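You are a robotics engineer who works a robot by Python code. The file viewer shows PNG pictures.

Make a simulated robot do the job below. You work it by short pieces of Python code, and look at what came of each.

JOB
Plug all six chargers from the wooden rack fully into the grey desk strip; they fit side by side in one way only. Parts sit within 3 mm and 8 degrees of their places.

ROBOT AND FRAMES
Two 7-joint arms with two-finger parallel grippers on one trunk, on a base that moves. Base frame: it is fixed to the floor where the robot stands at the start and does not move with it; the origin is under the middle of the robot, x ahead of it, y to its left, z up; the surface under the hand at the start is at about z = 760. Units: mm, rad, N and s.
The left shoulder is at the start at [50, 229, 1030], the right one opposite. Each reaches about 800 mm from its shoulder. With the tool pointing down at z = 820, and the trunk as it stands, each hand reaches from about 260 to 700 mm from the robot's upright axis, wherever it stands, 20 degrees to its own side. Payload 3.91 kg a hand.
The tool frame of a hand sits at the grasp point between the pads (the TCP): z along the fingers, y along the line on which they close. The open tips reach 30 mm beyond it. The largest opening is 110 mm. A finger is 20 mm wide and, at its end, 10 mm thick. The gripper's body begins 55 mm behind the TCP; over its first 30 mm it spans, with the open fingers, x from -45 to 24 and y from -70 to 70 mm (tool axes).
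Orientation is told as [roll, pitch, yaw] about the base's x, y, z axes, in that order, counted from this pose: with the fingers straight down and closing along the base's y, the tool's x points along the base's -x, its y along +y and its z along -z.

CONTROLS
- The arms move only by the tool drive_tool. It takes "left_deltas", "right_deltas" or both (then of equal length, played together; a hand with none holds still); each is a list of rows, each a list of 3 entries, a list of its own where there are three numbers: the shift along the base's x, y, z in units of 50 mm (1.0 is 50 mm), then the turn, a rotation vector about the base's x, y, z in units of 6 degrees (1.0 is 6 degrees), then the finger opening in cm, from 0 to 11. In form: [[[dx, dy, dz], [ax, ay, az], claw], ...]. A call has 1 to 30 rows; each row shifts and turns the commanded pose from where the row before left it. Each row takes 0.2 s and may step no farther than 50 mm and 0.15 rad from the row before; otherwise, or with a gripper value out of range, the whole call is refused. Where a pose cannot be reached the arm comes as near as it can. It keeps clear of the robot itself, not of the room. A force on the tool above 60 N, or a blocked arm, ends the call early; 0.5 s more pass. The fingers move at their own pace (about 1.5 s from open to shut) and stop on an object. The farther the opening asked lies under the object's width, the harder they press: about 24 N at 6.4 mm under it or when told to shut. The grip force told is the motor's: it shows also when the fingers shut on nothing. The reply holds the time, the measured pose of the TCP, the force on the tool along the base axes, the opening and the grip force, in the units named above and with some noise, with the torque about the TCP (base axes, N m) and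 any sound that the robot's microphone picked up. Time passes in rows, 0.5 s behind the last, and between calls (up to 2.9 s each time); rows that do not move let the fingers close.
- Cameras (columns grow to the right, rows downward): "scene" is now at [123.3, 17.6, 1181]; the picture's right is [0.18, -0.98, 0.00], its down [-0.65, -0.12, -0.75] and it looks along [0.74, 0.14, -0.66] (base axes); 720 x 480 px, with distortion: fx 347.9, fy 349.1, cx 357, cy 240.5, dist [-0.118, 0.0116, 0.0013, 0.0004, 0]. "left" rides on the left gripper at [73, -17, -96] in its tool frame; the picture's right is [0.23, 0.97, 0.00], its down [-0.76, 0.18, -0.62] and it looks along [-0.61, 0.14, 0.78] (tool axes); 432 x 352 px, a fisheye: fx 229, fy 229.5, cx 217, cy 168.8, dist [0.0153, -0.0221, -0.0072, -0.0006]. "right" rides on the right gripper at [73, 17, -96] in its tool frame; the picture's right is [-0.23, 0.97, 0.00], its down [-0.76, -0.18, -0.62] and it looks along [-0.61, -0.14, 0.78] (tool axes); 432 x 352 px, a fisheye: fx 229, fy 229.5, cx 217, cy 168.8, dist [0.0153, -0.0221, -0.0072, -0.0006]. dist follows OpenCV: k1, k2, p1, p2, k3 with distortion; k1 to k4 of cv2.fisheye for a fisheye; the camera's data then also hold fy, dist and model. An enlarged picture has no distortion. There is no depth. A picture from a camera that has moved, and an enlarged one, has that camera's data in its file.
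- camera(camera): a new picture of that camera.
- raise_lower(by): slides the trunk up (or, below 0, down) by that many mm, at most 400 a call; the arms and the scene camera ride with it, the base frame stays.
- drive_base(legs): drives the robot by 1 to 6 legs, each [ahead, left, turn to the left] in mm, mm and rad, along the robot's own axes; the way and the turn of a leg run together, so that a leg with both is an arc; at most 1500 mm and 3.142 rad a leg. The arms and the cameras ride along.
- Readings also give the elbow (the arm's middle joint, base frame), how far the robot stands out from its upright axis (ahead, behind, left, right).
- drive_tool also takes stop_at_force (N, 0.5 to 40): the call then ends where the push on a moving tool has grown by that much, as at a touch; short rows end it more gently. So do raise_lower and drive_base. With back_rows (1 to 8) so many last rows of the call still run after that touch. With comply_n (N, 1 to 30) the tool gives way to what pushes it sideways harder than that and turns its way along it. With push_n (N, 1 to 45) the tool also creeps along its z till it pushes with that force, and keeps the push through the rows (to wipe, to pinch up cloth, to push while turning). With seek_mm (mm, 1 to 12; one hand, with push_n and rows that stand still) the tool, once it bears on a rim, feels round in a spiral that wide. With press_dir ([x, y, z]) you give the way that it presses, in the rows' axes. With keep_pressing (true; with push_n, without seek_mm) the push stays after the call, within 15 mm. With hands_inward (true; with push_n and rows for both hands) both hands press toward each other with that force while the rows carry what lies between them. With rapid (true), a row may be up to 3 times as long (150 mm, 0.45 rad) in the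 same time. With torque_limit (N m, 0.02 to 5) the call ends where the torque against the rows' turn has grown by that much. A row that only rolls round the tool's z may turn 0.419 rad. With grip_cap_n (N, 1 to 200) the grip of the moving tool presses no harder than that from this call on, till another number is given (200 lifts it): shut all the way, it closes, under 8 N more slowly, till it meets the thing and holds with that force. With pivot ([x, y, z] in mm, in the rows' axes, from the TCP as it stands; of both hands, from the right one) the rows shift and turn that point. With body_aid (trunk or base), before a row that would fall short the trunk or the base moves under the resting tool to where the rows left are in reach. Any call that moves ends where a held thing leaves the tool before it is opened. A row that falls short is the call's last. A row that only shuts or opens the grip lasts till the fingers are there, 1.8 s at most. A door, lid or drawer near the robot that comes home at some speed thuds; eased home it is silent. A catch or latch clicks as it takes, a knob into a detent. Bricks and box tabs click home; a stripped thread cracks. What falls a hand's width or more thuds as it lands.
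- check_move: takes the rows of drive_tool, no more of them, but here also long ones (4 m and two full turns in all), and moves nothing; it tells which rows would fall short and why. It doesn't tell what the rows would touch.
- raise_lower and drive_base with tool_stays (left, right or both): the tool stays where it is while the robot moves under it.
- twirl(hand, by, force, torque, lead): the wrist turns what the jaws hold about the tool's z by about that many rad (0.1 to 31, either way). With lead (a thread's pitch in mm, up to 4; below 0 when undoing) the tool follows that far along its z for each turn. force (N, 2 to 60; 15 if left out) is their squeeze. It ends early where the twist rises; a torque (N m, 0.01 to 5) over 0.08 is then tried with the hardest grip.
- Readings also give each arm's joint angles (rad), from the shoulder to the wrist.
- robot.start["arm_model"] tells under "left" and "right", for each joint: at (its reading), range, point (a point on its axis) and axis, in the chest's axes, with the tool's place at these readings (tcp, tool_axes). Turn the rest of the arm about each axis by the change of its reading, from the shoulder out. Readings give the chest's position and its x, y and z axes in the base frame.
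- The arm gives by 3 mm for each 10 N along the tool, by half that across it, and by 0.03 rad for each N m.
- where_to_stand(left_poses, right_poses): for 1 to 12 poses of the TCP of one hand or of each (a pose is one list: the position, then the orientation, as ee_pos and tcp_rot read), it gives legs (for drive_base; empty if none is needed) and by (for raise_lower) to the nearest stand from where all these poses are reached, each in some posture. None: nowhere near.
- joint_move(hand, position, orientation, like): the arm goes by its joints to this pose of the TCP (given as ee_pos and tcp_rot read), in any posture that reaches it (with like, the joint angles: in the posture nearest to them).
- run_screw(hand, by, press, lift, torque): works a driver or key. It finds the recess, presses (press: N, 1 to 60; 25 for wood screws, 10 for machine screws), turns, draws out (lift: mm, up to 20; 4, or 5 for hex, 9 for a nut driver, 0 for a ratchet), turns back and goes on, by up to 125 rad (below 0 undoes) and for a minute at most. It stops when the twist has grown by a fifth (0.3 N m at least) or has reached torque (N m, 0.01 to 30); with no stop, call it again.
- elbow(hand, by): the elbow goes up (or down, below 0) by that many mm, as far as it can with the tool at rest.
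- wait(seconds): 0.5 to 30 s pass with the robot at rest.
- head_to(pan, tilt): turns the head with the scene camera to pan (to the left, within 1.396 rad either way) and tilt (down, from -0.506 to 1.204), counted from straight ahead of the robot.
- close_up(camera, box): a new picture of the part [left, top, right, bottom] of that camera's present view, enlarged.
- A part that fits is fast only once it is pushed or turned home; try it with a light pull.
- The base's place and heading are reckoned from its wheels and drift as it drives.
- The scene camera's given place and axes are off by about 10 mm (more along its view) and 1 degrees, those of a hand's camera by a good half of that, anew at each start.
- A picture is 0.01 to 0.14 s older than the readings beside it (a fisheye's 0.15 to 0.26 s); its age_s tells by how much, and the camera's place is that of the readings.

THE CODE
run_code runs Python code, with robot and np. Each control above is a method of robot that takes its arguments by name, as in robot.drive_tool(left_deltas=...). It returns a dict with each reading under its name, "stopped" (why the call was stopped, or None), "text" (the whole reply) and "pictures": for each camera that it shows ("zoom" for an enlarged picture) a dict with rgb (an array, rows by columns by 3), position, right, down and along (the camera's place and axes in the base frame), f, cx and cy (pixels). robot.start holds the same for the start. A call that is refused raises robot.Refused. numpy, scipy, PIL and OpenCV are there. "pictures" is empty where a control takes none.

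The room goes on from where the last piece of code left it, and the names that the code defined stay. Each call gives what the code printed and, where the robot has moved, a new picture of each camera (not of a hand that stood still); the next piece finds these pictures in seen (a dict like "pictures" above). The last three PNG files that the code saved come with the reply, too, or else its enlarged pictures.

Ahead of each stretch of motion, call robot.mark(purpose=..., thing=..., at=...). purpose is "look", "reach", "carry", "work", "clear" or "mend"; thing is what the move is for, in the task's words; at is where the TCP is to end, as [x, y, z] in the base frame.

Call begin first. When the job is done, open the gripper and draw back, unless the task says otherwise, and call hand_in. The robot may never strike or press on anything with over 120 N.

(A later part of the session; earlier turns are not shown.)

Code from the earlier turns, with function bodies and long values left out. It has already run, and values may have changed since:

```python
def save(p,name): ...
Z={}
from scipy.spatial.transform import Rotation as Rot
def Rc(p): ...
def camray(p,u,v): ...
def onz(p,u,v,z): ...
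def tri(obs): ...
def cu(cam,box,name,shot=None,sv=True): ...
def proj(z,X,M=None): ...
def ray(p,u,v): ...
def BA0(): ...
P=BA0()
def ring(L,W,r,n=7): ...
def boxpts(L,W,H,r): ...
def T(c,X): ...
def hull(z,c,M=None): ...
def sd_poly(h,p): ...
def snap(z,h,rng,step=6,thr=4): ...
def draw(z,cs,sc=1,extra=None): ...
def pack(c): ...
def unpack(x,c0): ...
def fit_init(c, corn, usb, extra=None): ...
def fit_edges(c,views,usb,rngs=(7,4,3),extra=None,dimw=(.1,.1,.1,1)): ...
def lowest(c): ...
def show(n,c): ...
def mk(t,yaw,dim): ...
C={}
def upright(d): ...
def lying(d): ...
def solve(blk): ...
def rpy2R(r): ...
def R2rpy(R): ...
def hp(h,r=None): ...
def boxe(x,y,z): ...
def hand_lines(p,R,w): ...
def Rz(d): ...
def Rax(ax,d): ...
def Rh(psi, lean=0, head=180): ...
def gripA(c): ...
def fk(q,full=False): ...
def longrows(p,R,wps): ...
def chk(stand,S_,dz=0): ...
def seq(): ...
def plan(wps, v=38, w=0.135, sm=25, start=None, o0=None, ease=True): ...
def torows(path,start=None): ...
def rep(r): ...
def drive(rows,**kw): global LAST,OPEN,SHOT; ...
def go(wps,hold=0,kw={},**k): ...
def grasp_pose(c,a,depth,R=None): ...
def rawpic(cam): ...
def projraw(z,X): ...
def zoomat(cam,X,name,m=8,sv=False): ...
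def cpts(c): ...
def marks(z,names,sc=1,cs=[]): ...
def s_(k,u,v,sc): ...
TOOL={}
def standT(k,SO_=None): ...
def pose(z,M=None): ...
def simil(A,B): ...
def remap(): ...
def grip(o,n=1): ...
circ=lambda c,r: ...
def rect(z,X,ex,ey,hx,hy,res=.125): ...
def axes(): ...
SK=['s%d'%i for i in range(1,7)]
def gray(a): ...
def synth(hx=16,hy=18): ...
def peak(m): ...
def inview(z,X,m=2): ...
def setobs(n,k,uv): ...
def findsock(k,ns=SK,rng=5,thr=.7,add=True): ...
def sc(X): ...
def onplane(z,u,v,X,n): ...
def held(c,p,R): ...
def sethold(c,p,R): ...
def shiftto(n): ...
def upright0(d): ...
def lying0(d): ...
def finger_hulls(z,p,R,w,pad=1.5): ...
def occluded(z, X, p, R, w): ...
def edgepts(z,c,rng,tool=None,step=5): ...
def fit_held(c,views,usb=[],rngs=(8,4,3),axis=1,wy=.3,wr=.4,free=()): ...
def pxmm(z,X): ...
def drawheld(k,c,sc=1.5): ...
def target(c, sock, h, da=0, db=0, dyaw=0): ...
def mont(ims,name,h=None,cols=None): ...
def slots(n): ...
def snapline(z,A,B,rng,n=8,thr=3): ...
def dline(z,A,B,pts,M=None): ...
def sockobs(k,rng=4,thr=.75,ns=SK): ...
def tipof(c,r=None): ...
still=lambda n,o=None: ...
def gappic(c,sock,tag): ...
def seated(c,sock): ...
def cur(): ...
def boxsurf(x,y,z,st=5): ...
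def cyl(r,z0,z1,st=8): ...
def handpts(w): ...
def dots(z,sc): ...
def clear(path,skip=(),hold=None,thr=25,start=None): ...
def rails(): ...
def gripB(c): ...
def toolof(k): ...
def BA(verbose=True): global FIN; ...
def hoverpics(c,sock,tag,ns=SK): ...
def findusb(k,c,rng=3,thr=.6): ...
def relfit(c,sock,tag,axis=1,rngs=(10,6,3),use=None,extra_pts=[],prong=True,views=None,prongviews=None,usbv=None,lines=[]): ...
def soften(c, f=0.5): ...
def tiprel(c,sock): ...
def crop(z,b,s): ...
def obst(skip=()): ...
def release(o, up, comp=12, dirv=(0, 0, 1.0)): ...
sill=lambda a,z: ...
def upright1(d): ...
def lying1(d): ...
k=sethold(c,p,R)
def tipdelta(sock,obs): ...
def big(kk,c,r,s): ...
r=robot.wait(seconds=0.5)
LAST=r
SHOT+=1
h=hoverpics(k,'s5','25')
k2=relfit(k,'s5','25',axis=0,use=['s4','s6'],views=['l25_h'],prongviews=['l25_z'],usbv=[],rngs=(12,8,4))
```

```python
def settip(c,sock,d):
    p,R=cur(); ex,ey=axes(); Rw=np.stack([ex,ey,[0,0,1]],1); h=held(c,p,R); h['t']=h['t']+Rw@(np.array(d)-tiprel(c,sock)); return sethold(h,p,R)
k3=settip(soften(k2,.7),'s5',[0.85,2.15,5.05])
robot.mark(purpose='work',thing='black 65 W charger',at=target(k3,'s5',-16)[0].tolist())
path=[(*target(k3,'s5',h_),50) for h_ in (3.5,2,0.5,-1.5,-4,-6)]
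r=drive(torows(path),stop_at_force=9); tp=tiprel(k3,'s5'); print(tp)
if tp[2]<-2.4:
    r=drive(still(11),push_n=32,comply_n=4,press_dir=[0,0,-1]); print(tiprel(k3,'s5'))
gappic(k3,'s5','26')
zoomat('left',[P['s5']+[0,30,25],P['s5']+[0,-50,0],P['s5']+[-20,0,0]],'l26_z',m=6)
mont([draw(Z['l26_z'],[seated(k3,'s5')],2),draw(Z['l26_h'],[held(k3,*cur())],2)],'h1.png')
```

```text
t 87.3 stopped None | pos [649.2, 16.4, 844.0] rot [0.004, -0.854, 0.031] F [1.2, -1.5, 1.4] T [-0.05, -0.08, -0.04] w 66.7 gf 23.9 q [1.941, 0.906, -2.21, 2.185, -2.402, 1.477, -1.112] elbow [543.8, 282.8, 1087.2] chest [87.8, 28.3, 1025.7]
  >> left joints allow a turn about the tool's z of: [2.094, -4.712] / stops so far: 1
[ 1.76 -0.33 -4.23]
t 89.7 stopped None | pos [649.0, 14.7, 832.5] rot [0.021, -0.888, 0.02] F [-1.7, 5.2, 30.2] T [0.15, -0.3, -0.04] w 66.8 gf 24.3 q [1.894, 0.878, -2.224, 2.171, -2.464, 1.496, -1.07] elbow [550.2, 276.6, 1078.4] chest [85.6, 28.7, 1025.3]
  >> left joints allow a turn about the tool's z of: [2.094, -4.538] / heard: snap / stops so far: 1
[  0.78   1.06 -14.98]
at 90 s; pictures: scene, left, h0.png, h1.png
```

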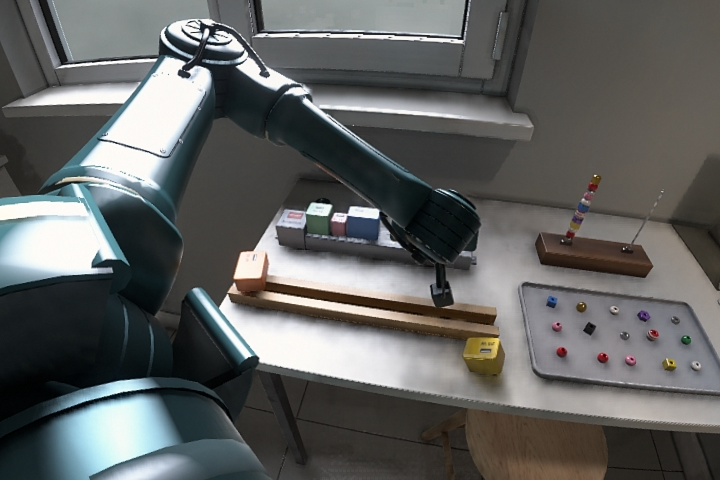

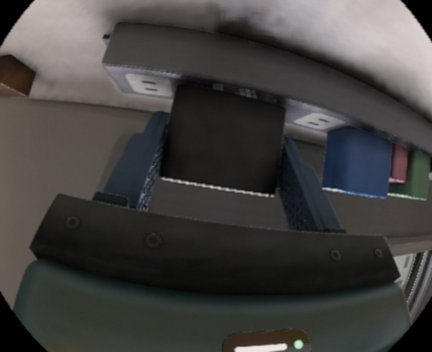

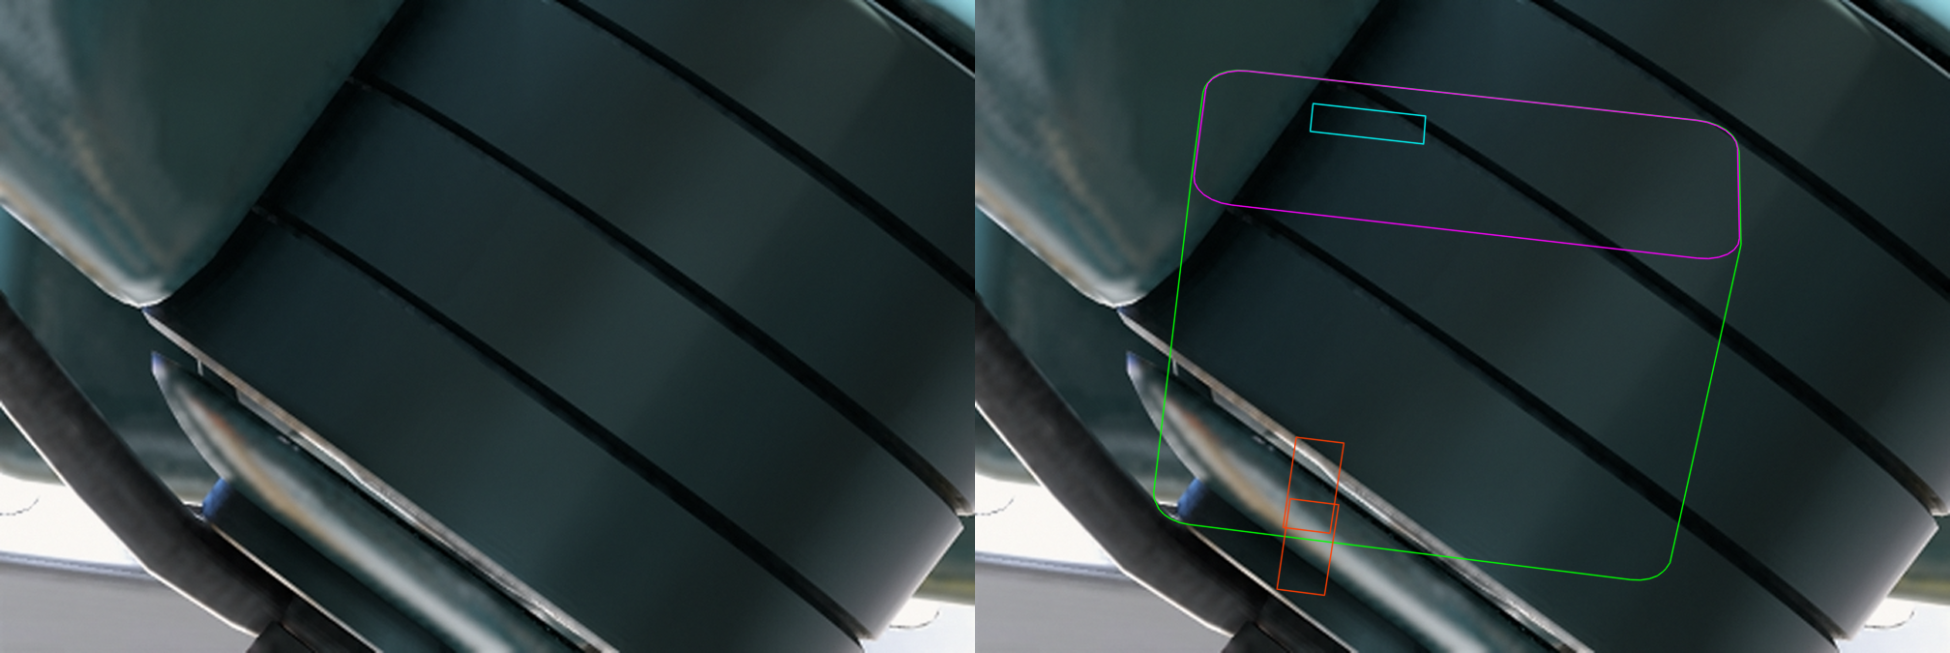

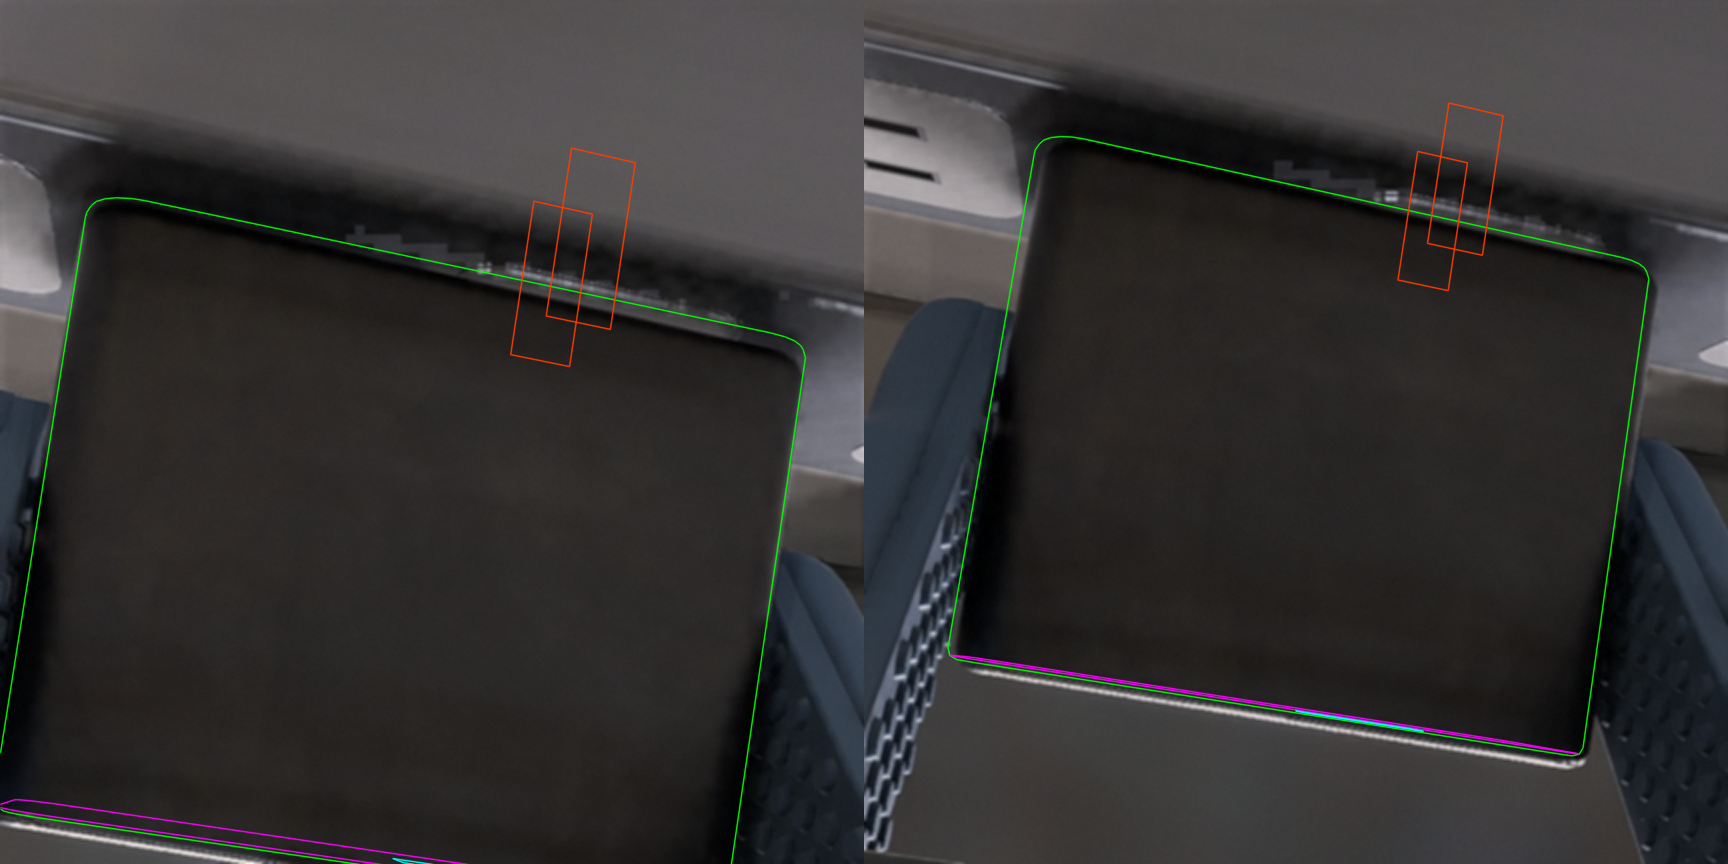

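```python
h=hoverpics(k3,'s5','27'); zoomat('left',[P['s6']],'l27_6',m=22); zoomat('left',[P['s4']],'l27_4',m=22); zoomat('scene',[P['s1'],P['s4']],'s27_s',m=10)
kk0=dict(k3); kk0['ht'],kk0['hR']=k2['true']
print(findsock('l27_6',['s6'],rng=9,add=False),findsock('l27_4',['s4'],rng=9,add=False))
_so=sockobs
def sockobs(k,rng=8,thr=.75,ns=SK): return _so(k,rng,thr,ns)
k4=relfit(kk0,'s5','27',axis=0,use=['s4','s6'],views=['l27_h'],prong=False,usbv=[],rngs=(12,8,4))
sockobs=_so
d=seated(k3,'s5')
mont([draw(Z['l27_h'],[d],2),draw(Z['r27_h'],[d],2,slots('s6'))],'h2.png')
```

```text
l27_6 {'s6': (0.92, np.float32(-0.39), np.float32(1.12))}
l27_4 {'s4': (0.93, np.float32(-1.49), np.float32(2.83))}
{'s6': (0.92, np.float32(-0.39), np.float32(1.12))} {'s4': (0.93, np.float32(-1.49), np.float32(2.83))}
socks ['l27_s', 'l27_s', 'l27_6', 'l27_4'] hand err [-0.97 -0.3  -0.24] [-0.25  0.08  0.11] in hand [-19.92  -0.07   5.75] [-0.03  0.26  0.08] pa -12.44 usb [-12.44   5.39] dim [66.36 29.24 52.85  5.02]
TIP along,across,up [  0.09  -0.12 -14.89] sd [0.44 0.69 0.25] rot [1.76 0.67 0.27]
at 90 s; pictures: h0.png, h1.png, h2.png
```

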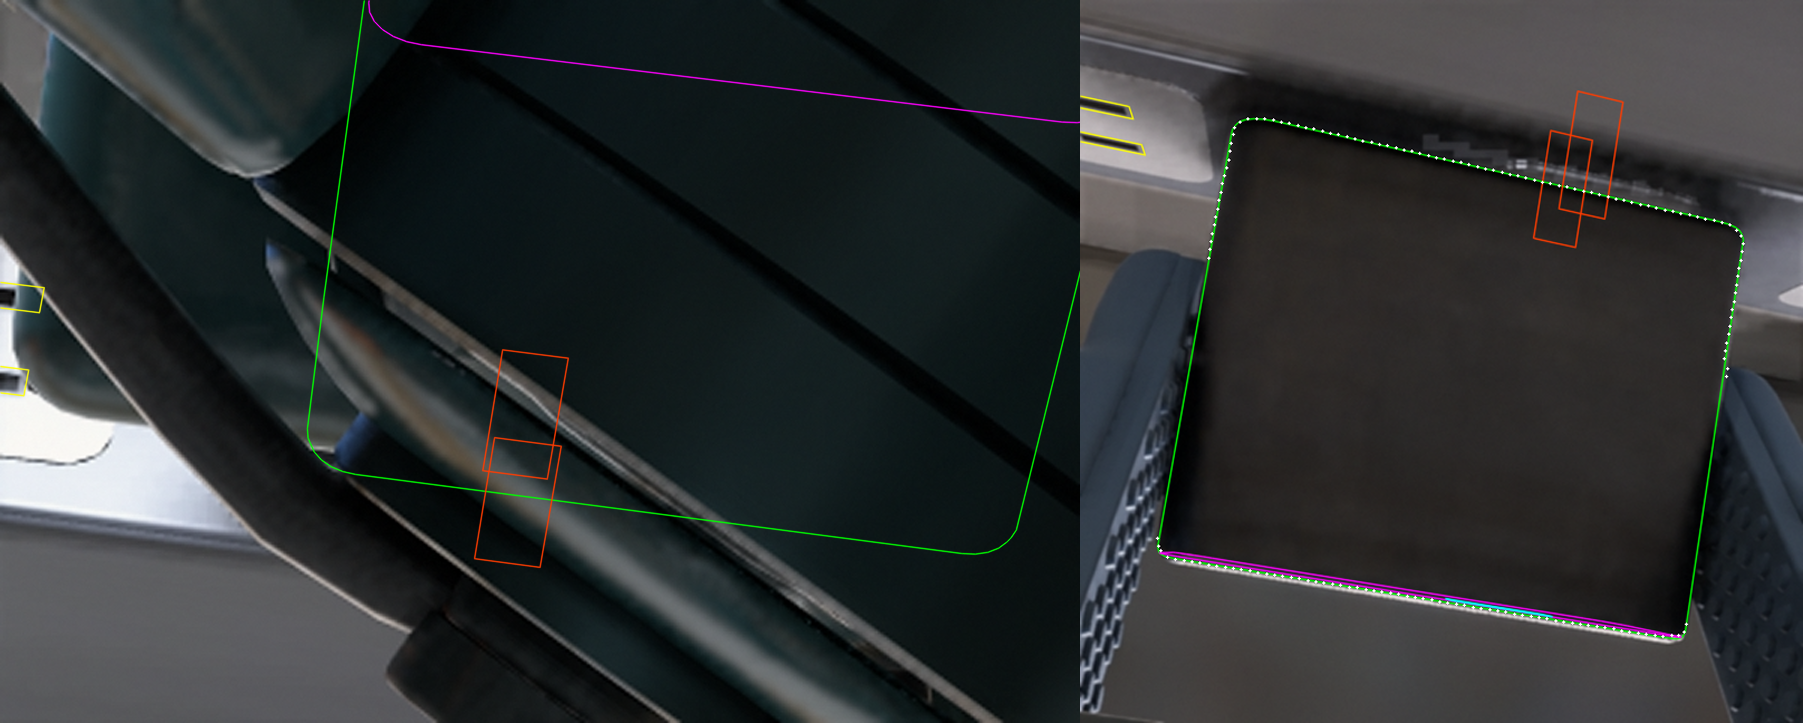

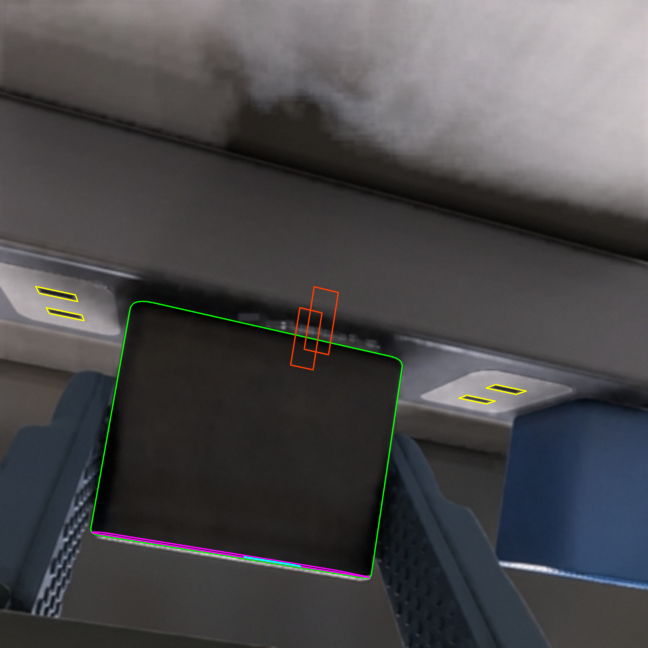

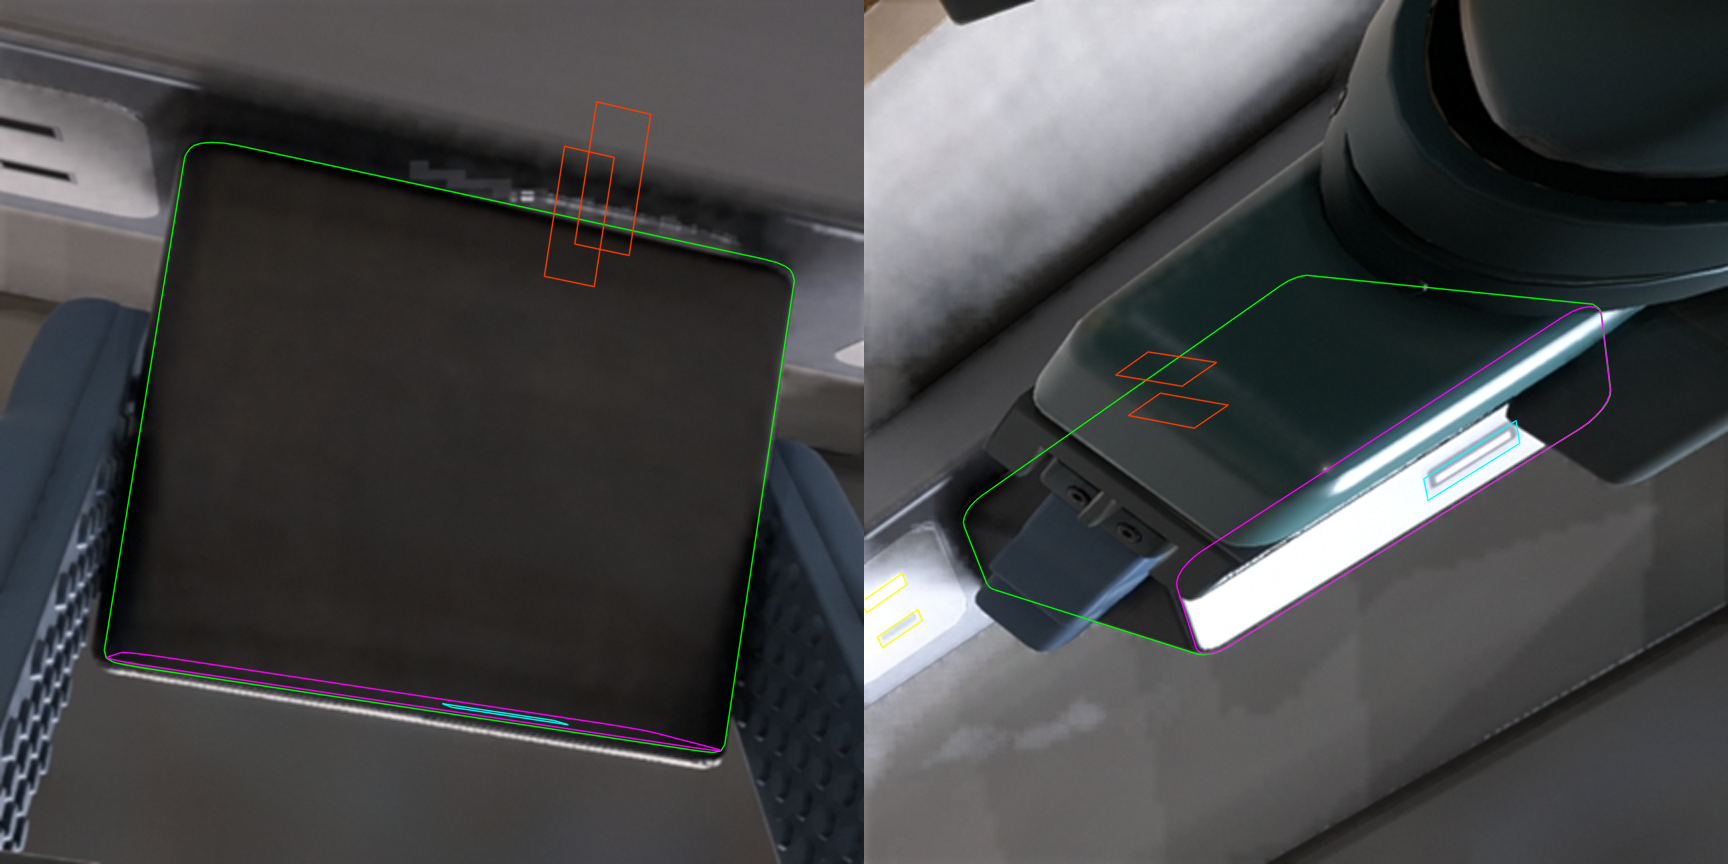

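```python
ex,ey=axes(); p,R=cur()
rv=-(1.7*ex+0.7*ey)
piv=(P['s5']+[0,0,-5])-p
robot.mark(purpose='work',thing='black 65 W charger',at=(p+[1.5,0,-1]).tolist())
rows=[[[0,0,0],(rv/4/6).tolist(),5.0]]*4+still(3)
r=drive(rows,push_n=30,press_dir=[0,0,-1],pivot=piv.tolist())
h=hoverpics(k3,'s5','28'); zoomat('left',[P['s6']],'l28_6',m=22); zoomat('left',[P['s4']],'l28_4',m=22); zoomat('scene',[P['s1'],P['s4']],'s28_s',m=10)
def sockobs(k,rng=8,thr=.75,ns=SK): return _so(k,rng,thr,ns)
k5=relfit(kk0,'s5','28',axis=0,use=['s4','s6'],views=['l28_h'],prong=False,usbv=[],rngs=(12,8,4))
sockobs=_so
mont([draw(Z['l28_h'],[d],2),draw(Z['r28_h'],[d],2,slots('s6'))],'h2.png')
```

```text
t 91.3 stopped None | pos [651.1, 16.5, 831.5] rot [0.002, -0.861, 0.032] F [-1.8, 5.4, 28.6] T [0.04, -0.43, -0.08] w 66.7 gf 23.9 q [1.899, 0.894, -2.217, 2.168, -2.445, 1.47, -1.086] elbow [546.7, 282.9, 1081.0] chest [85.7, 28.8, 1025.3]
  >> left joints allow a turn about the tool's z of: [2.094, -4.712] / stops so far: 1
socks ['l28_s', 'l28_s', 'l28_6', 'l28_4'] hand err [ 0.54  0.82 -0.46] [-0.25 -0.04  0.11] in hand [-20.09   0.01   5.63] [-0.03  0.31 -0.08] pa -12.44 usb [-12.44   5.39] dim [66.4  29.24 52.78  5.02]
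TIP along,across,up [  0.31  -0.13 -15.75] sd [0.44 0.67 0.25] rot [ 0.38 -0.11  0.25]
at 91 s; pictures: scene, h0.png, h1.png, h2.png
```

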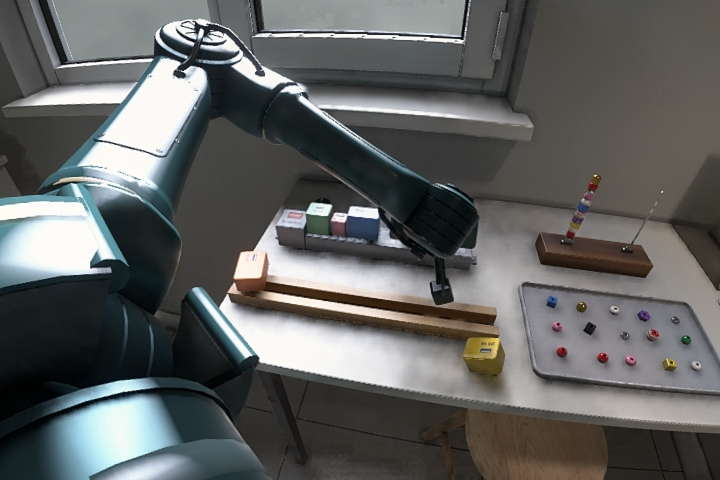

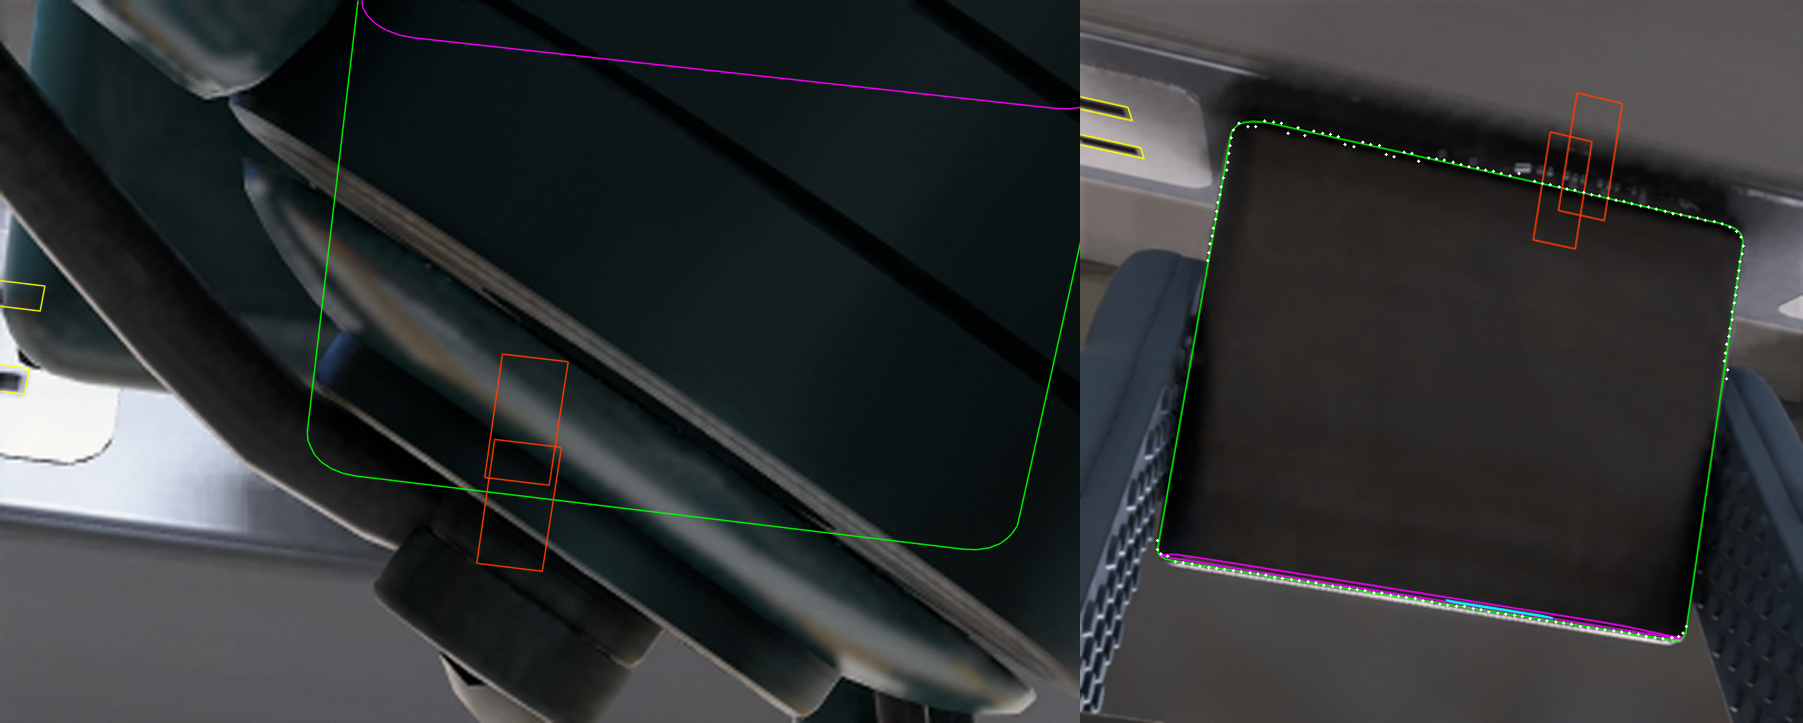

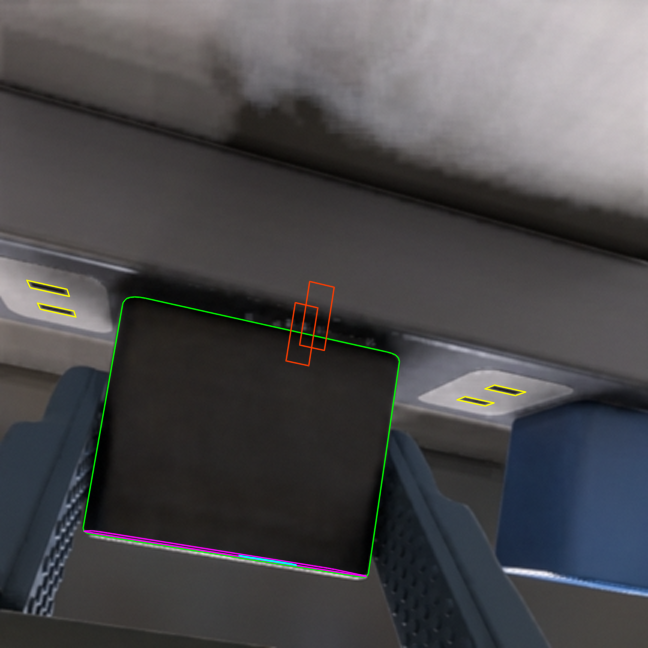

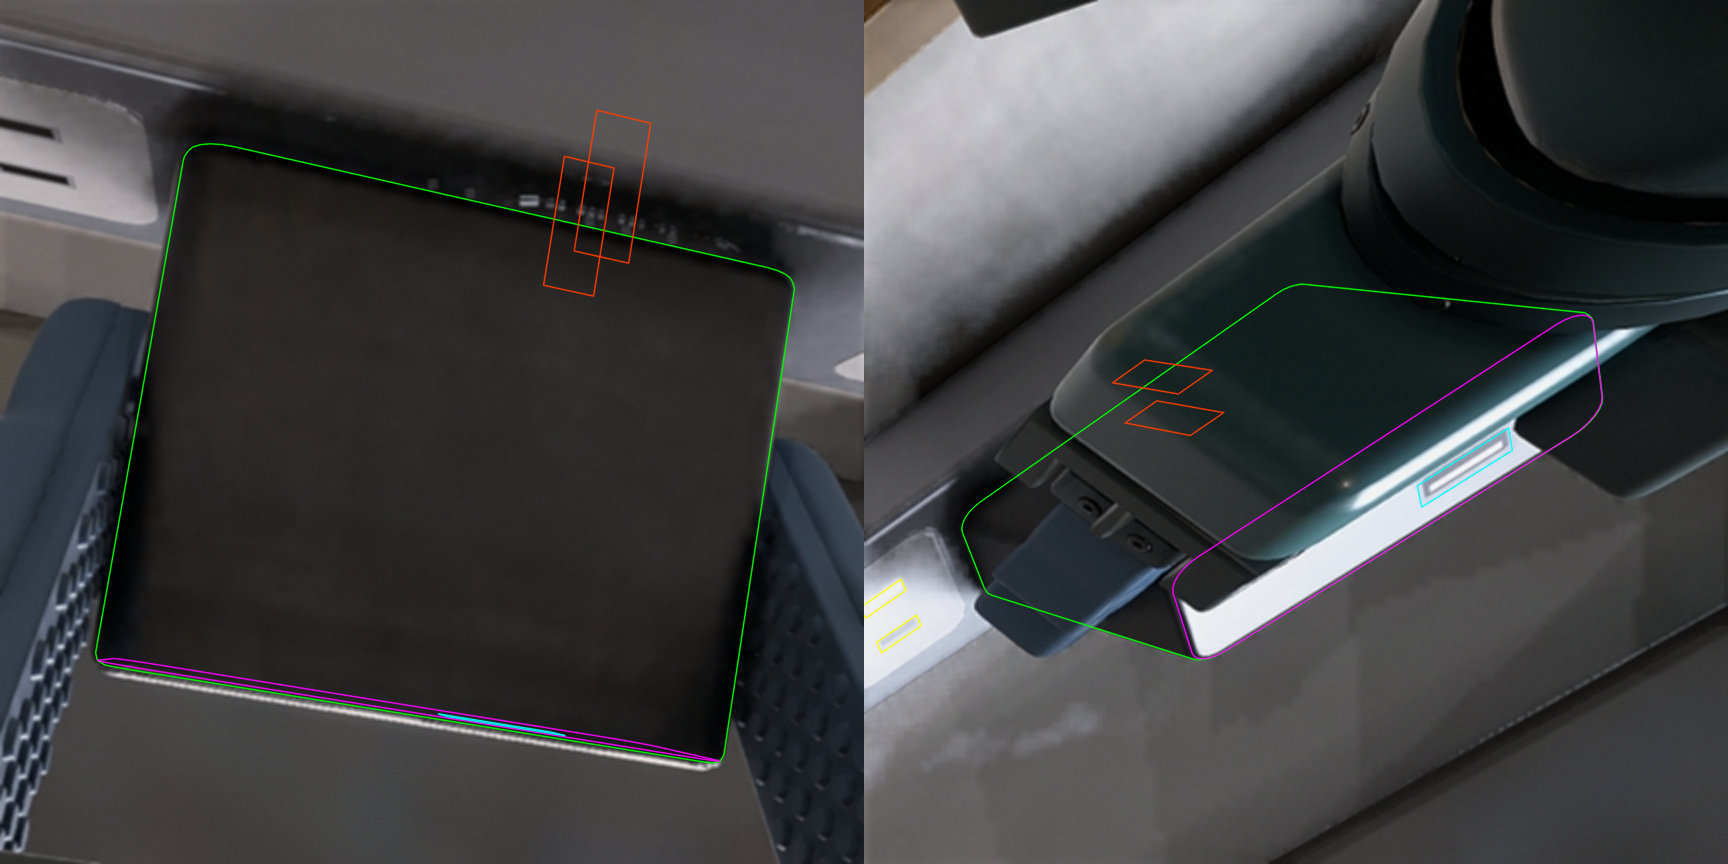

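```python
C['k']=seated(k5,'s5')
c=C['o']; ho=np.degrees(np.arctan2(c['R'][1,0],c['R'][0,0])); c['R']=Rz(ho); print(ho,c['t'])
Rg=Rh(ho+180); pg=T(c,[-14,0,10])[0]; pre=pg+[0,0,48]
p,R=cur()
robot.mark(purpose='clear',thing='black 65 W charger',at=(p+[-36,0,42]).tolist())
r=release(84,55,comp=13,dirv=(-.66,-.02,.75))
robot.mark(purpose='reach',thing='orange 18 W charger',at=pg.tolist())
WP=[(np.array([590,90,895.]),Rh(6,30,183),76),(pre+[6,-25,22],Rh(15,4,183),64),(pre,Rg,62)]
bst=clear(plan(WP,sm=18),thr=35)
assert min(v[0] for v in bst.values())>7
r=go(WP,sm=18,hold=2)
zoomat('left',cpts(C['o']),'l29_o',m=14); zoomat('scene',np.r_[cpts(C['k'])],'s29_k',m=14); zoomat('scene',np.r_[cpts(C['o'])],'s29_o',m=10)
o=findusb('l29_o',C['o'],rng=4)
mont([draw(Z['l29_o'],[C['o']],1.5),draw(Z['s29_o'],[C['o']],1.3)],'h0.png'); mont([marks(Z['s29_k'],SK,1.5,[C['k'],C['b']])],'h1.png')
```

```text
-163.55342629473262 [533.85 268.93 809.81]
t 94.0 stopped None | pos [614.6, 15.9, 870.5] rot [0.003, -0.829, 0.034] F [0.1, -0.6, 0.5] T [-0.03, -0.02, 0.0] w 83.8 gf 0.1 q [1.991, 0.908, -2.142, 2.293, -2.295, 1.581, -1.096] elbow [540.8, 287.2, 1097.8] chest [87.8, 27.8, 1024.8]
  >> left joints allow a turn about the tool's z of: [2.094, -4.712] / stops so far: 1
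rose [-35.03   0.89  38.49]
clearance {('fing', 'k'): (19.0, 0.0), ('fing', 'o'): (29.8, 9.7), ('fing', 'b'): (31.9, 1.0)} rows 10
t 96.7 stopped None | pos [546.9, 273.1, 867.8] rot [-0.001, 0.007, 0.283] F [0.2, -0.8, -0.1] T [-0.02, 0.0, -0.02] w 62.3 gf 0.1 q [2.089, 1.93, -1.84, 2.224, -1.571, 1.854, -1.97] elbow [347.4, 488.5, 975.2] chest [88.6, 28.4, 1023.4]
  >> left joints allow a turn about the tool's z of: [1.047, -4.887] / stops so far: 1
  err [-0.96  0.57 -1.1 ] [-0.36  0.33 -0.32]
usb l29_o 0.96 0.39 -0.46
at 97 s; pictures: scene, left, h0.png, h1.png
```

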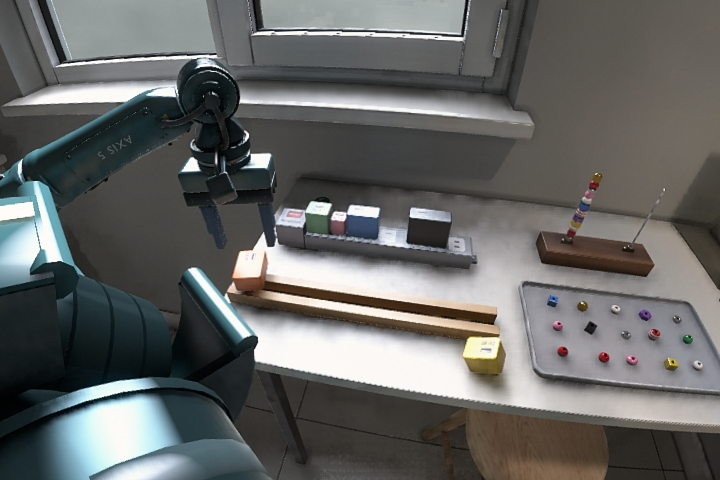

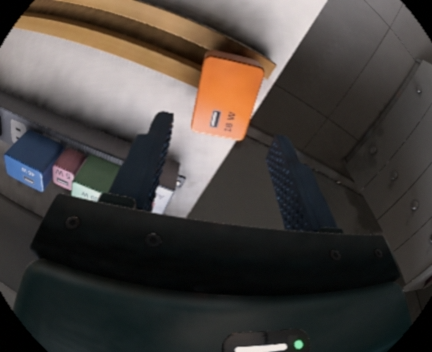

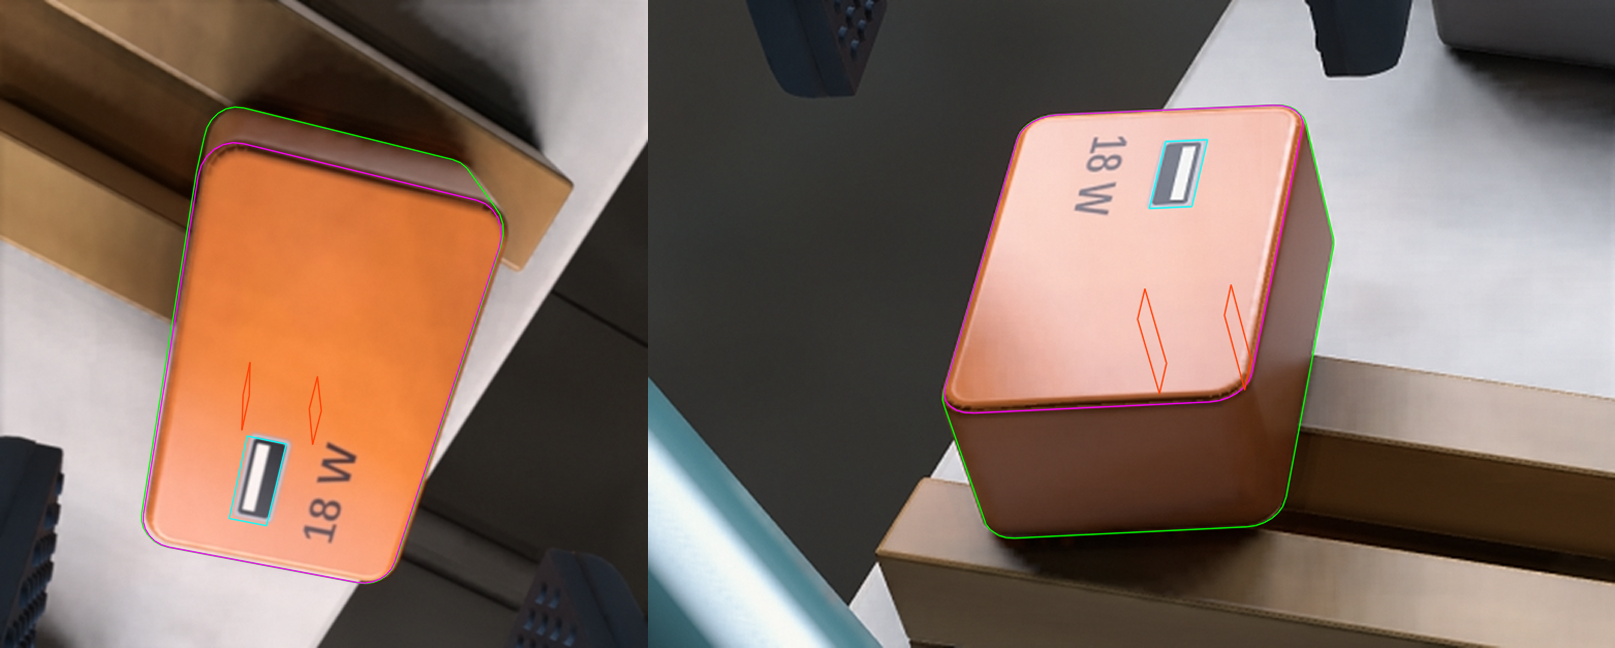

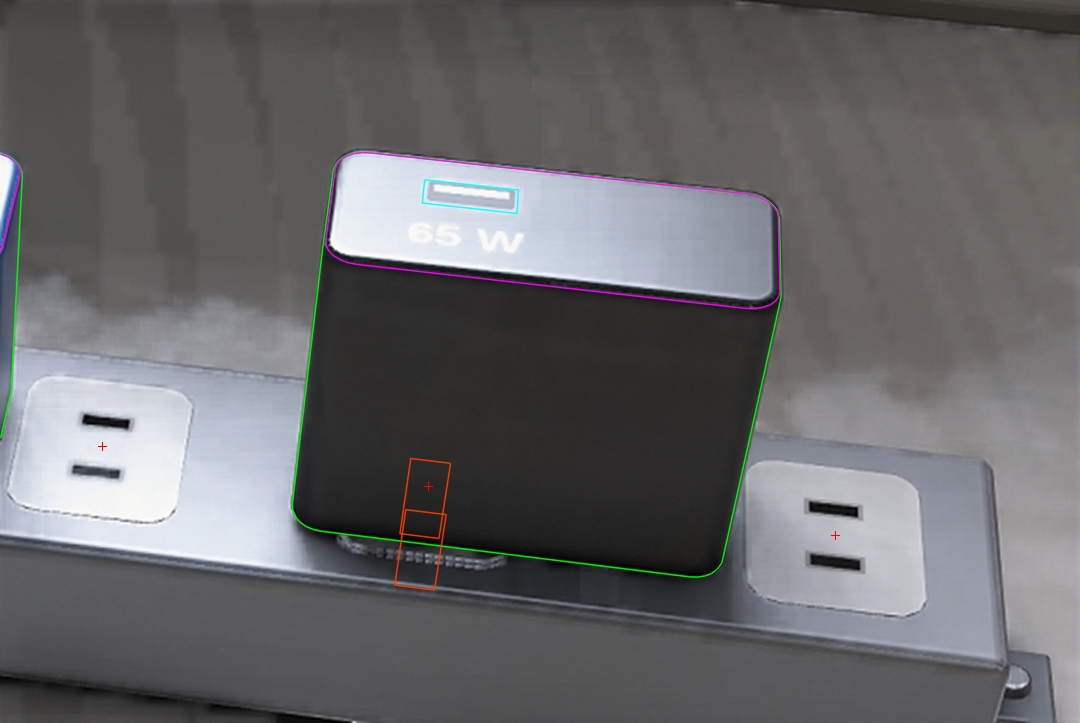

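```python
robot.mark(purpose='reach',thing='orange 18 W charger',at=pg.tolist())
r=go([(pg,Rg,56)],v=18)
p,R=cur(); e=(pg-p)@R; print('off',e); assert np.abs(e).max()<3
r=grip(28,2)
c=dict(C['o']); c['pa']=c['usb'][0]
zoomat('left',cpts(c),'l30_h',m=10); p,R=toolof('l30_h'); TOOL['l30_h']=(p,R,LAST['left_grip_width'])
o=findusb('l30_h',c,rng=4); c['t']=c['t']+onz(Z['l30_h'],*o[0][1:],c['t'][2])-T(c,[*c['usb'],0])[0]
og=sethold(c,p,R); print(og['ht'],og['hR'].round(3).tolist()); og['ht'][1]=0
og['hR']=Rot.from_rotvec(np.cross(og['hR'][:,1],[0,-1,0])).as_matrix()@og['hR']
mont([drawheld('l30_h',og,1.5)],'h2.png')
pi,Ri=target(og,'s6',7,da=2.5); print(pi,R2rpy(Ri))
WP=[(p+[1,0,36],R,28),(np.array([580,130,875.]),Rh(52),28),(pi+[-45,-10,22],Rh(88),28),(pi+[-6,-5,12],Ri,28),(pi,Ri,28)]
path=plan(WP,sm=16); bst=clear(path,skip='o',hold=og,thr=30)
assert min(v[0] for kk,v in bst.items() if kk[1][:4] not in('desk','rail'))>3.5
robot.mark(purpose='carry',thing='orange 18 W charger',at=target(og,'s6',-16)[0].tolist())
r=go(WP,sm=16,hold=2)
```

```text
t 98.2 stopped None | pos [547.6, 272.4, 820.4] rot [0.005, -0.007, 0.288] F [-0.7, 0.4, -0.4] T [0.02, 0.01, 0.0] w 56.0 gf 0.0 q [1.963, 1.95, -1.932, 2.232, -1.686, 1.665, -1.979] elbow [340.0, 489.8, 983.7] chest [87.7, 28.3, 1027.6]
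  >> left joints allow a turn about the tool's z of: [0.873, -4.887] / stops so far: 1
  err [ 0.83 -0.36  1.66] [ 0.37 -0.21 -0.  ]
off [0.7  0.57 1.66]
t 99.1 stopped None | pos [547.5, 272.4, 820.3] rot [0.005, -0.007, 0.288] F [-0.5, 0.1, 0.1] T [0.03, -0.01, 0.02] w 41.0 gf 23.8 q [1.963, 1.95, -1.932, 2.232, -1.688, 1.665, -1.979] elbow [340.0, 489.8, 983.7] chest [87.7, 28.3, 1027.6]
  >> left joints allow a turn about the tool's z of: [0.873, -4.887] / stops so far: 1
usb l30_h 0.93 -0.36 0.58
[14.43 -0.08 11.51] [[1.0, 0.0, -0.006], [0.0, -1.0, 0.005], [-0.006, -0.005, -1.0]]
[669.65 -37.25 850.9 ] [ 0.   -0.01  1.6 ]
clearance {('prong', 'rail2'): (0.7, 0.0), ('fing', 'k'): (3.6, 10.3), ('held', 'k'): (5.2, 11.0), ('held', 'rail1'): (5.4, 0.0), ('held', 'rail2'): (5.4, 0.0), ('prong', 'strip'): (7.0, 13.7), ('prong', 'desk'): (11.0, 0.0), ('fing', 'rail2'): (12.9, 0.0), ('prong', 'k'): (16.6, 13.7), ('held', 'strip'): (23.0, 13.7), ('fing', 'rail1'): (24.4, 0.0), ('held', 'desk'): (26.9, 0.0)} rows 14
t 102.4 stopped None | pos [670.3, -37.0, 851.1] rot [0.004, -0.009, 1.604] F [0.6, -0.7, -1.0] T [0.03, 0.04, -0.02] w 41.0 gf 24.5 q [1.824, 0.759, -1.923, 1.48, -1.37, 1.422, -0.293] elbow [557.7, 236.9, 1083.3] chest [88.2, 28.4, 1030.8]
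  >> left joints allow a turn about the tool's z of: [2.618, -3.316] / stops so far: 1
  err [ 0.14 -0.86 -0.26] [ 0.14  0.19 -0.05]
at 102 s; pictures: scene, left, h2.png
```

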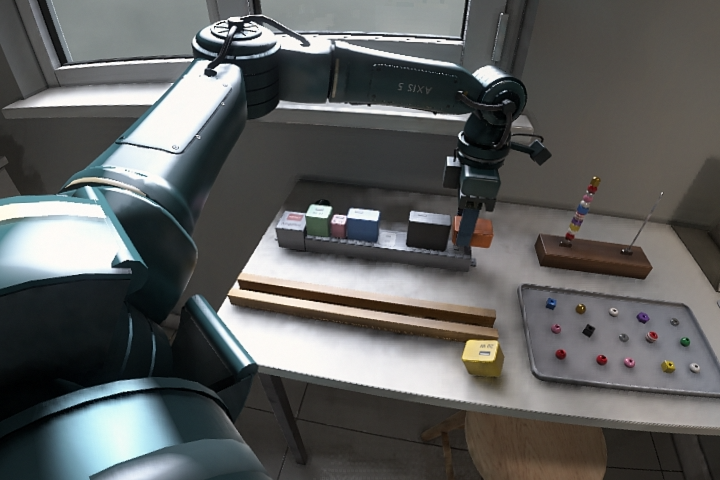

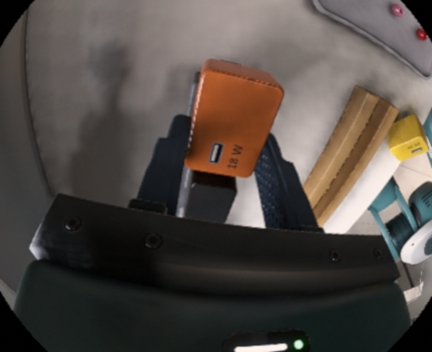

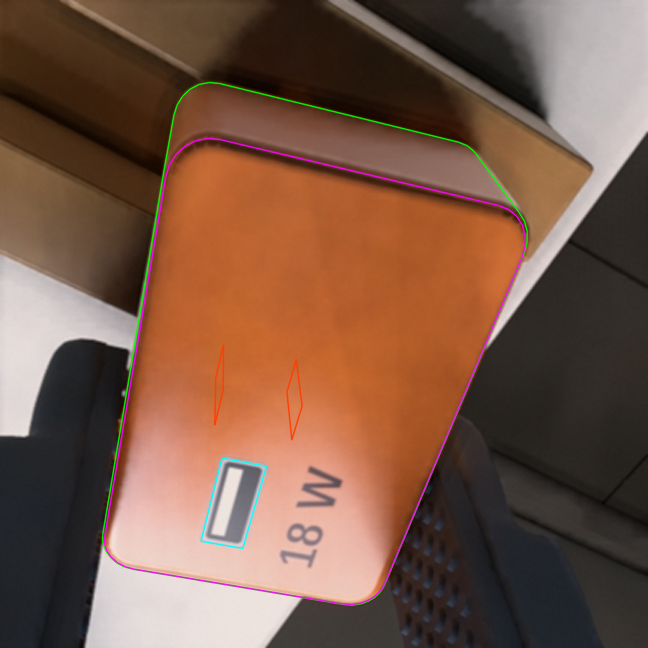

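```python
h=hoverpics(og,'s6','31'); print(tiprel(og,'s6')); zoomat('scene',[P['s4']],'s31_4',m=20)
mont([draw(Z['s31_z'],[h],1.4,slots('s6')),marks(Z['s31_h'],SK,1.4,[h])],'h0.png')
mont([draw(Z[kk],[h,C['k']],1.5,slots('s6')) for kk in ('l31_h','l31_s','r31_h')],'h1.png')
```

```text
[ 3.23 -0.06  6.75]
at 102 s; pictures: h0.png, h1.png
```

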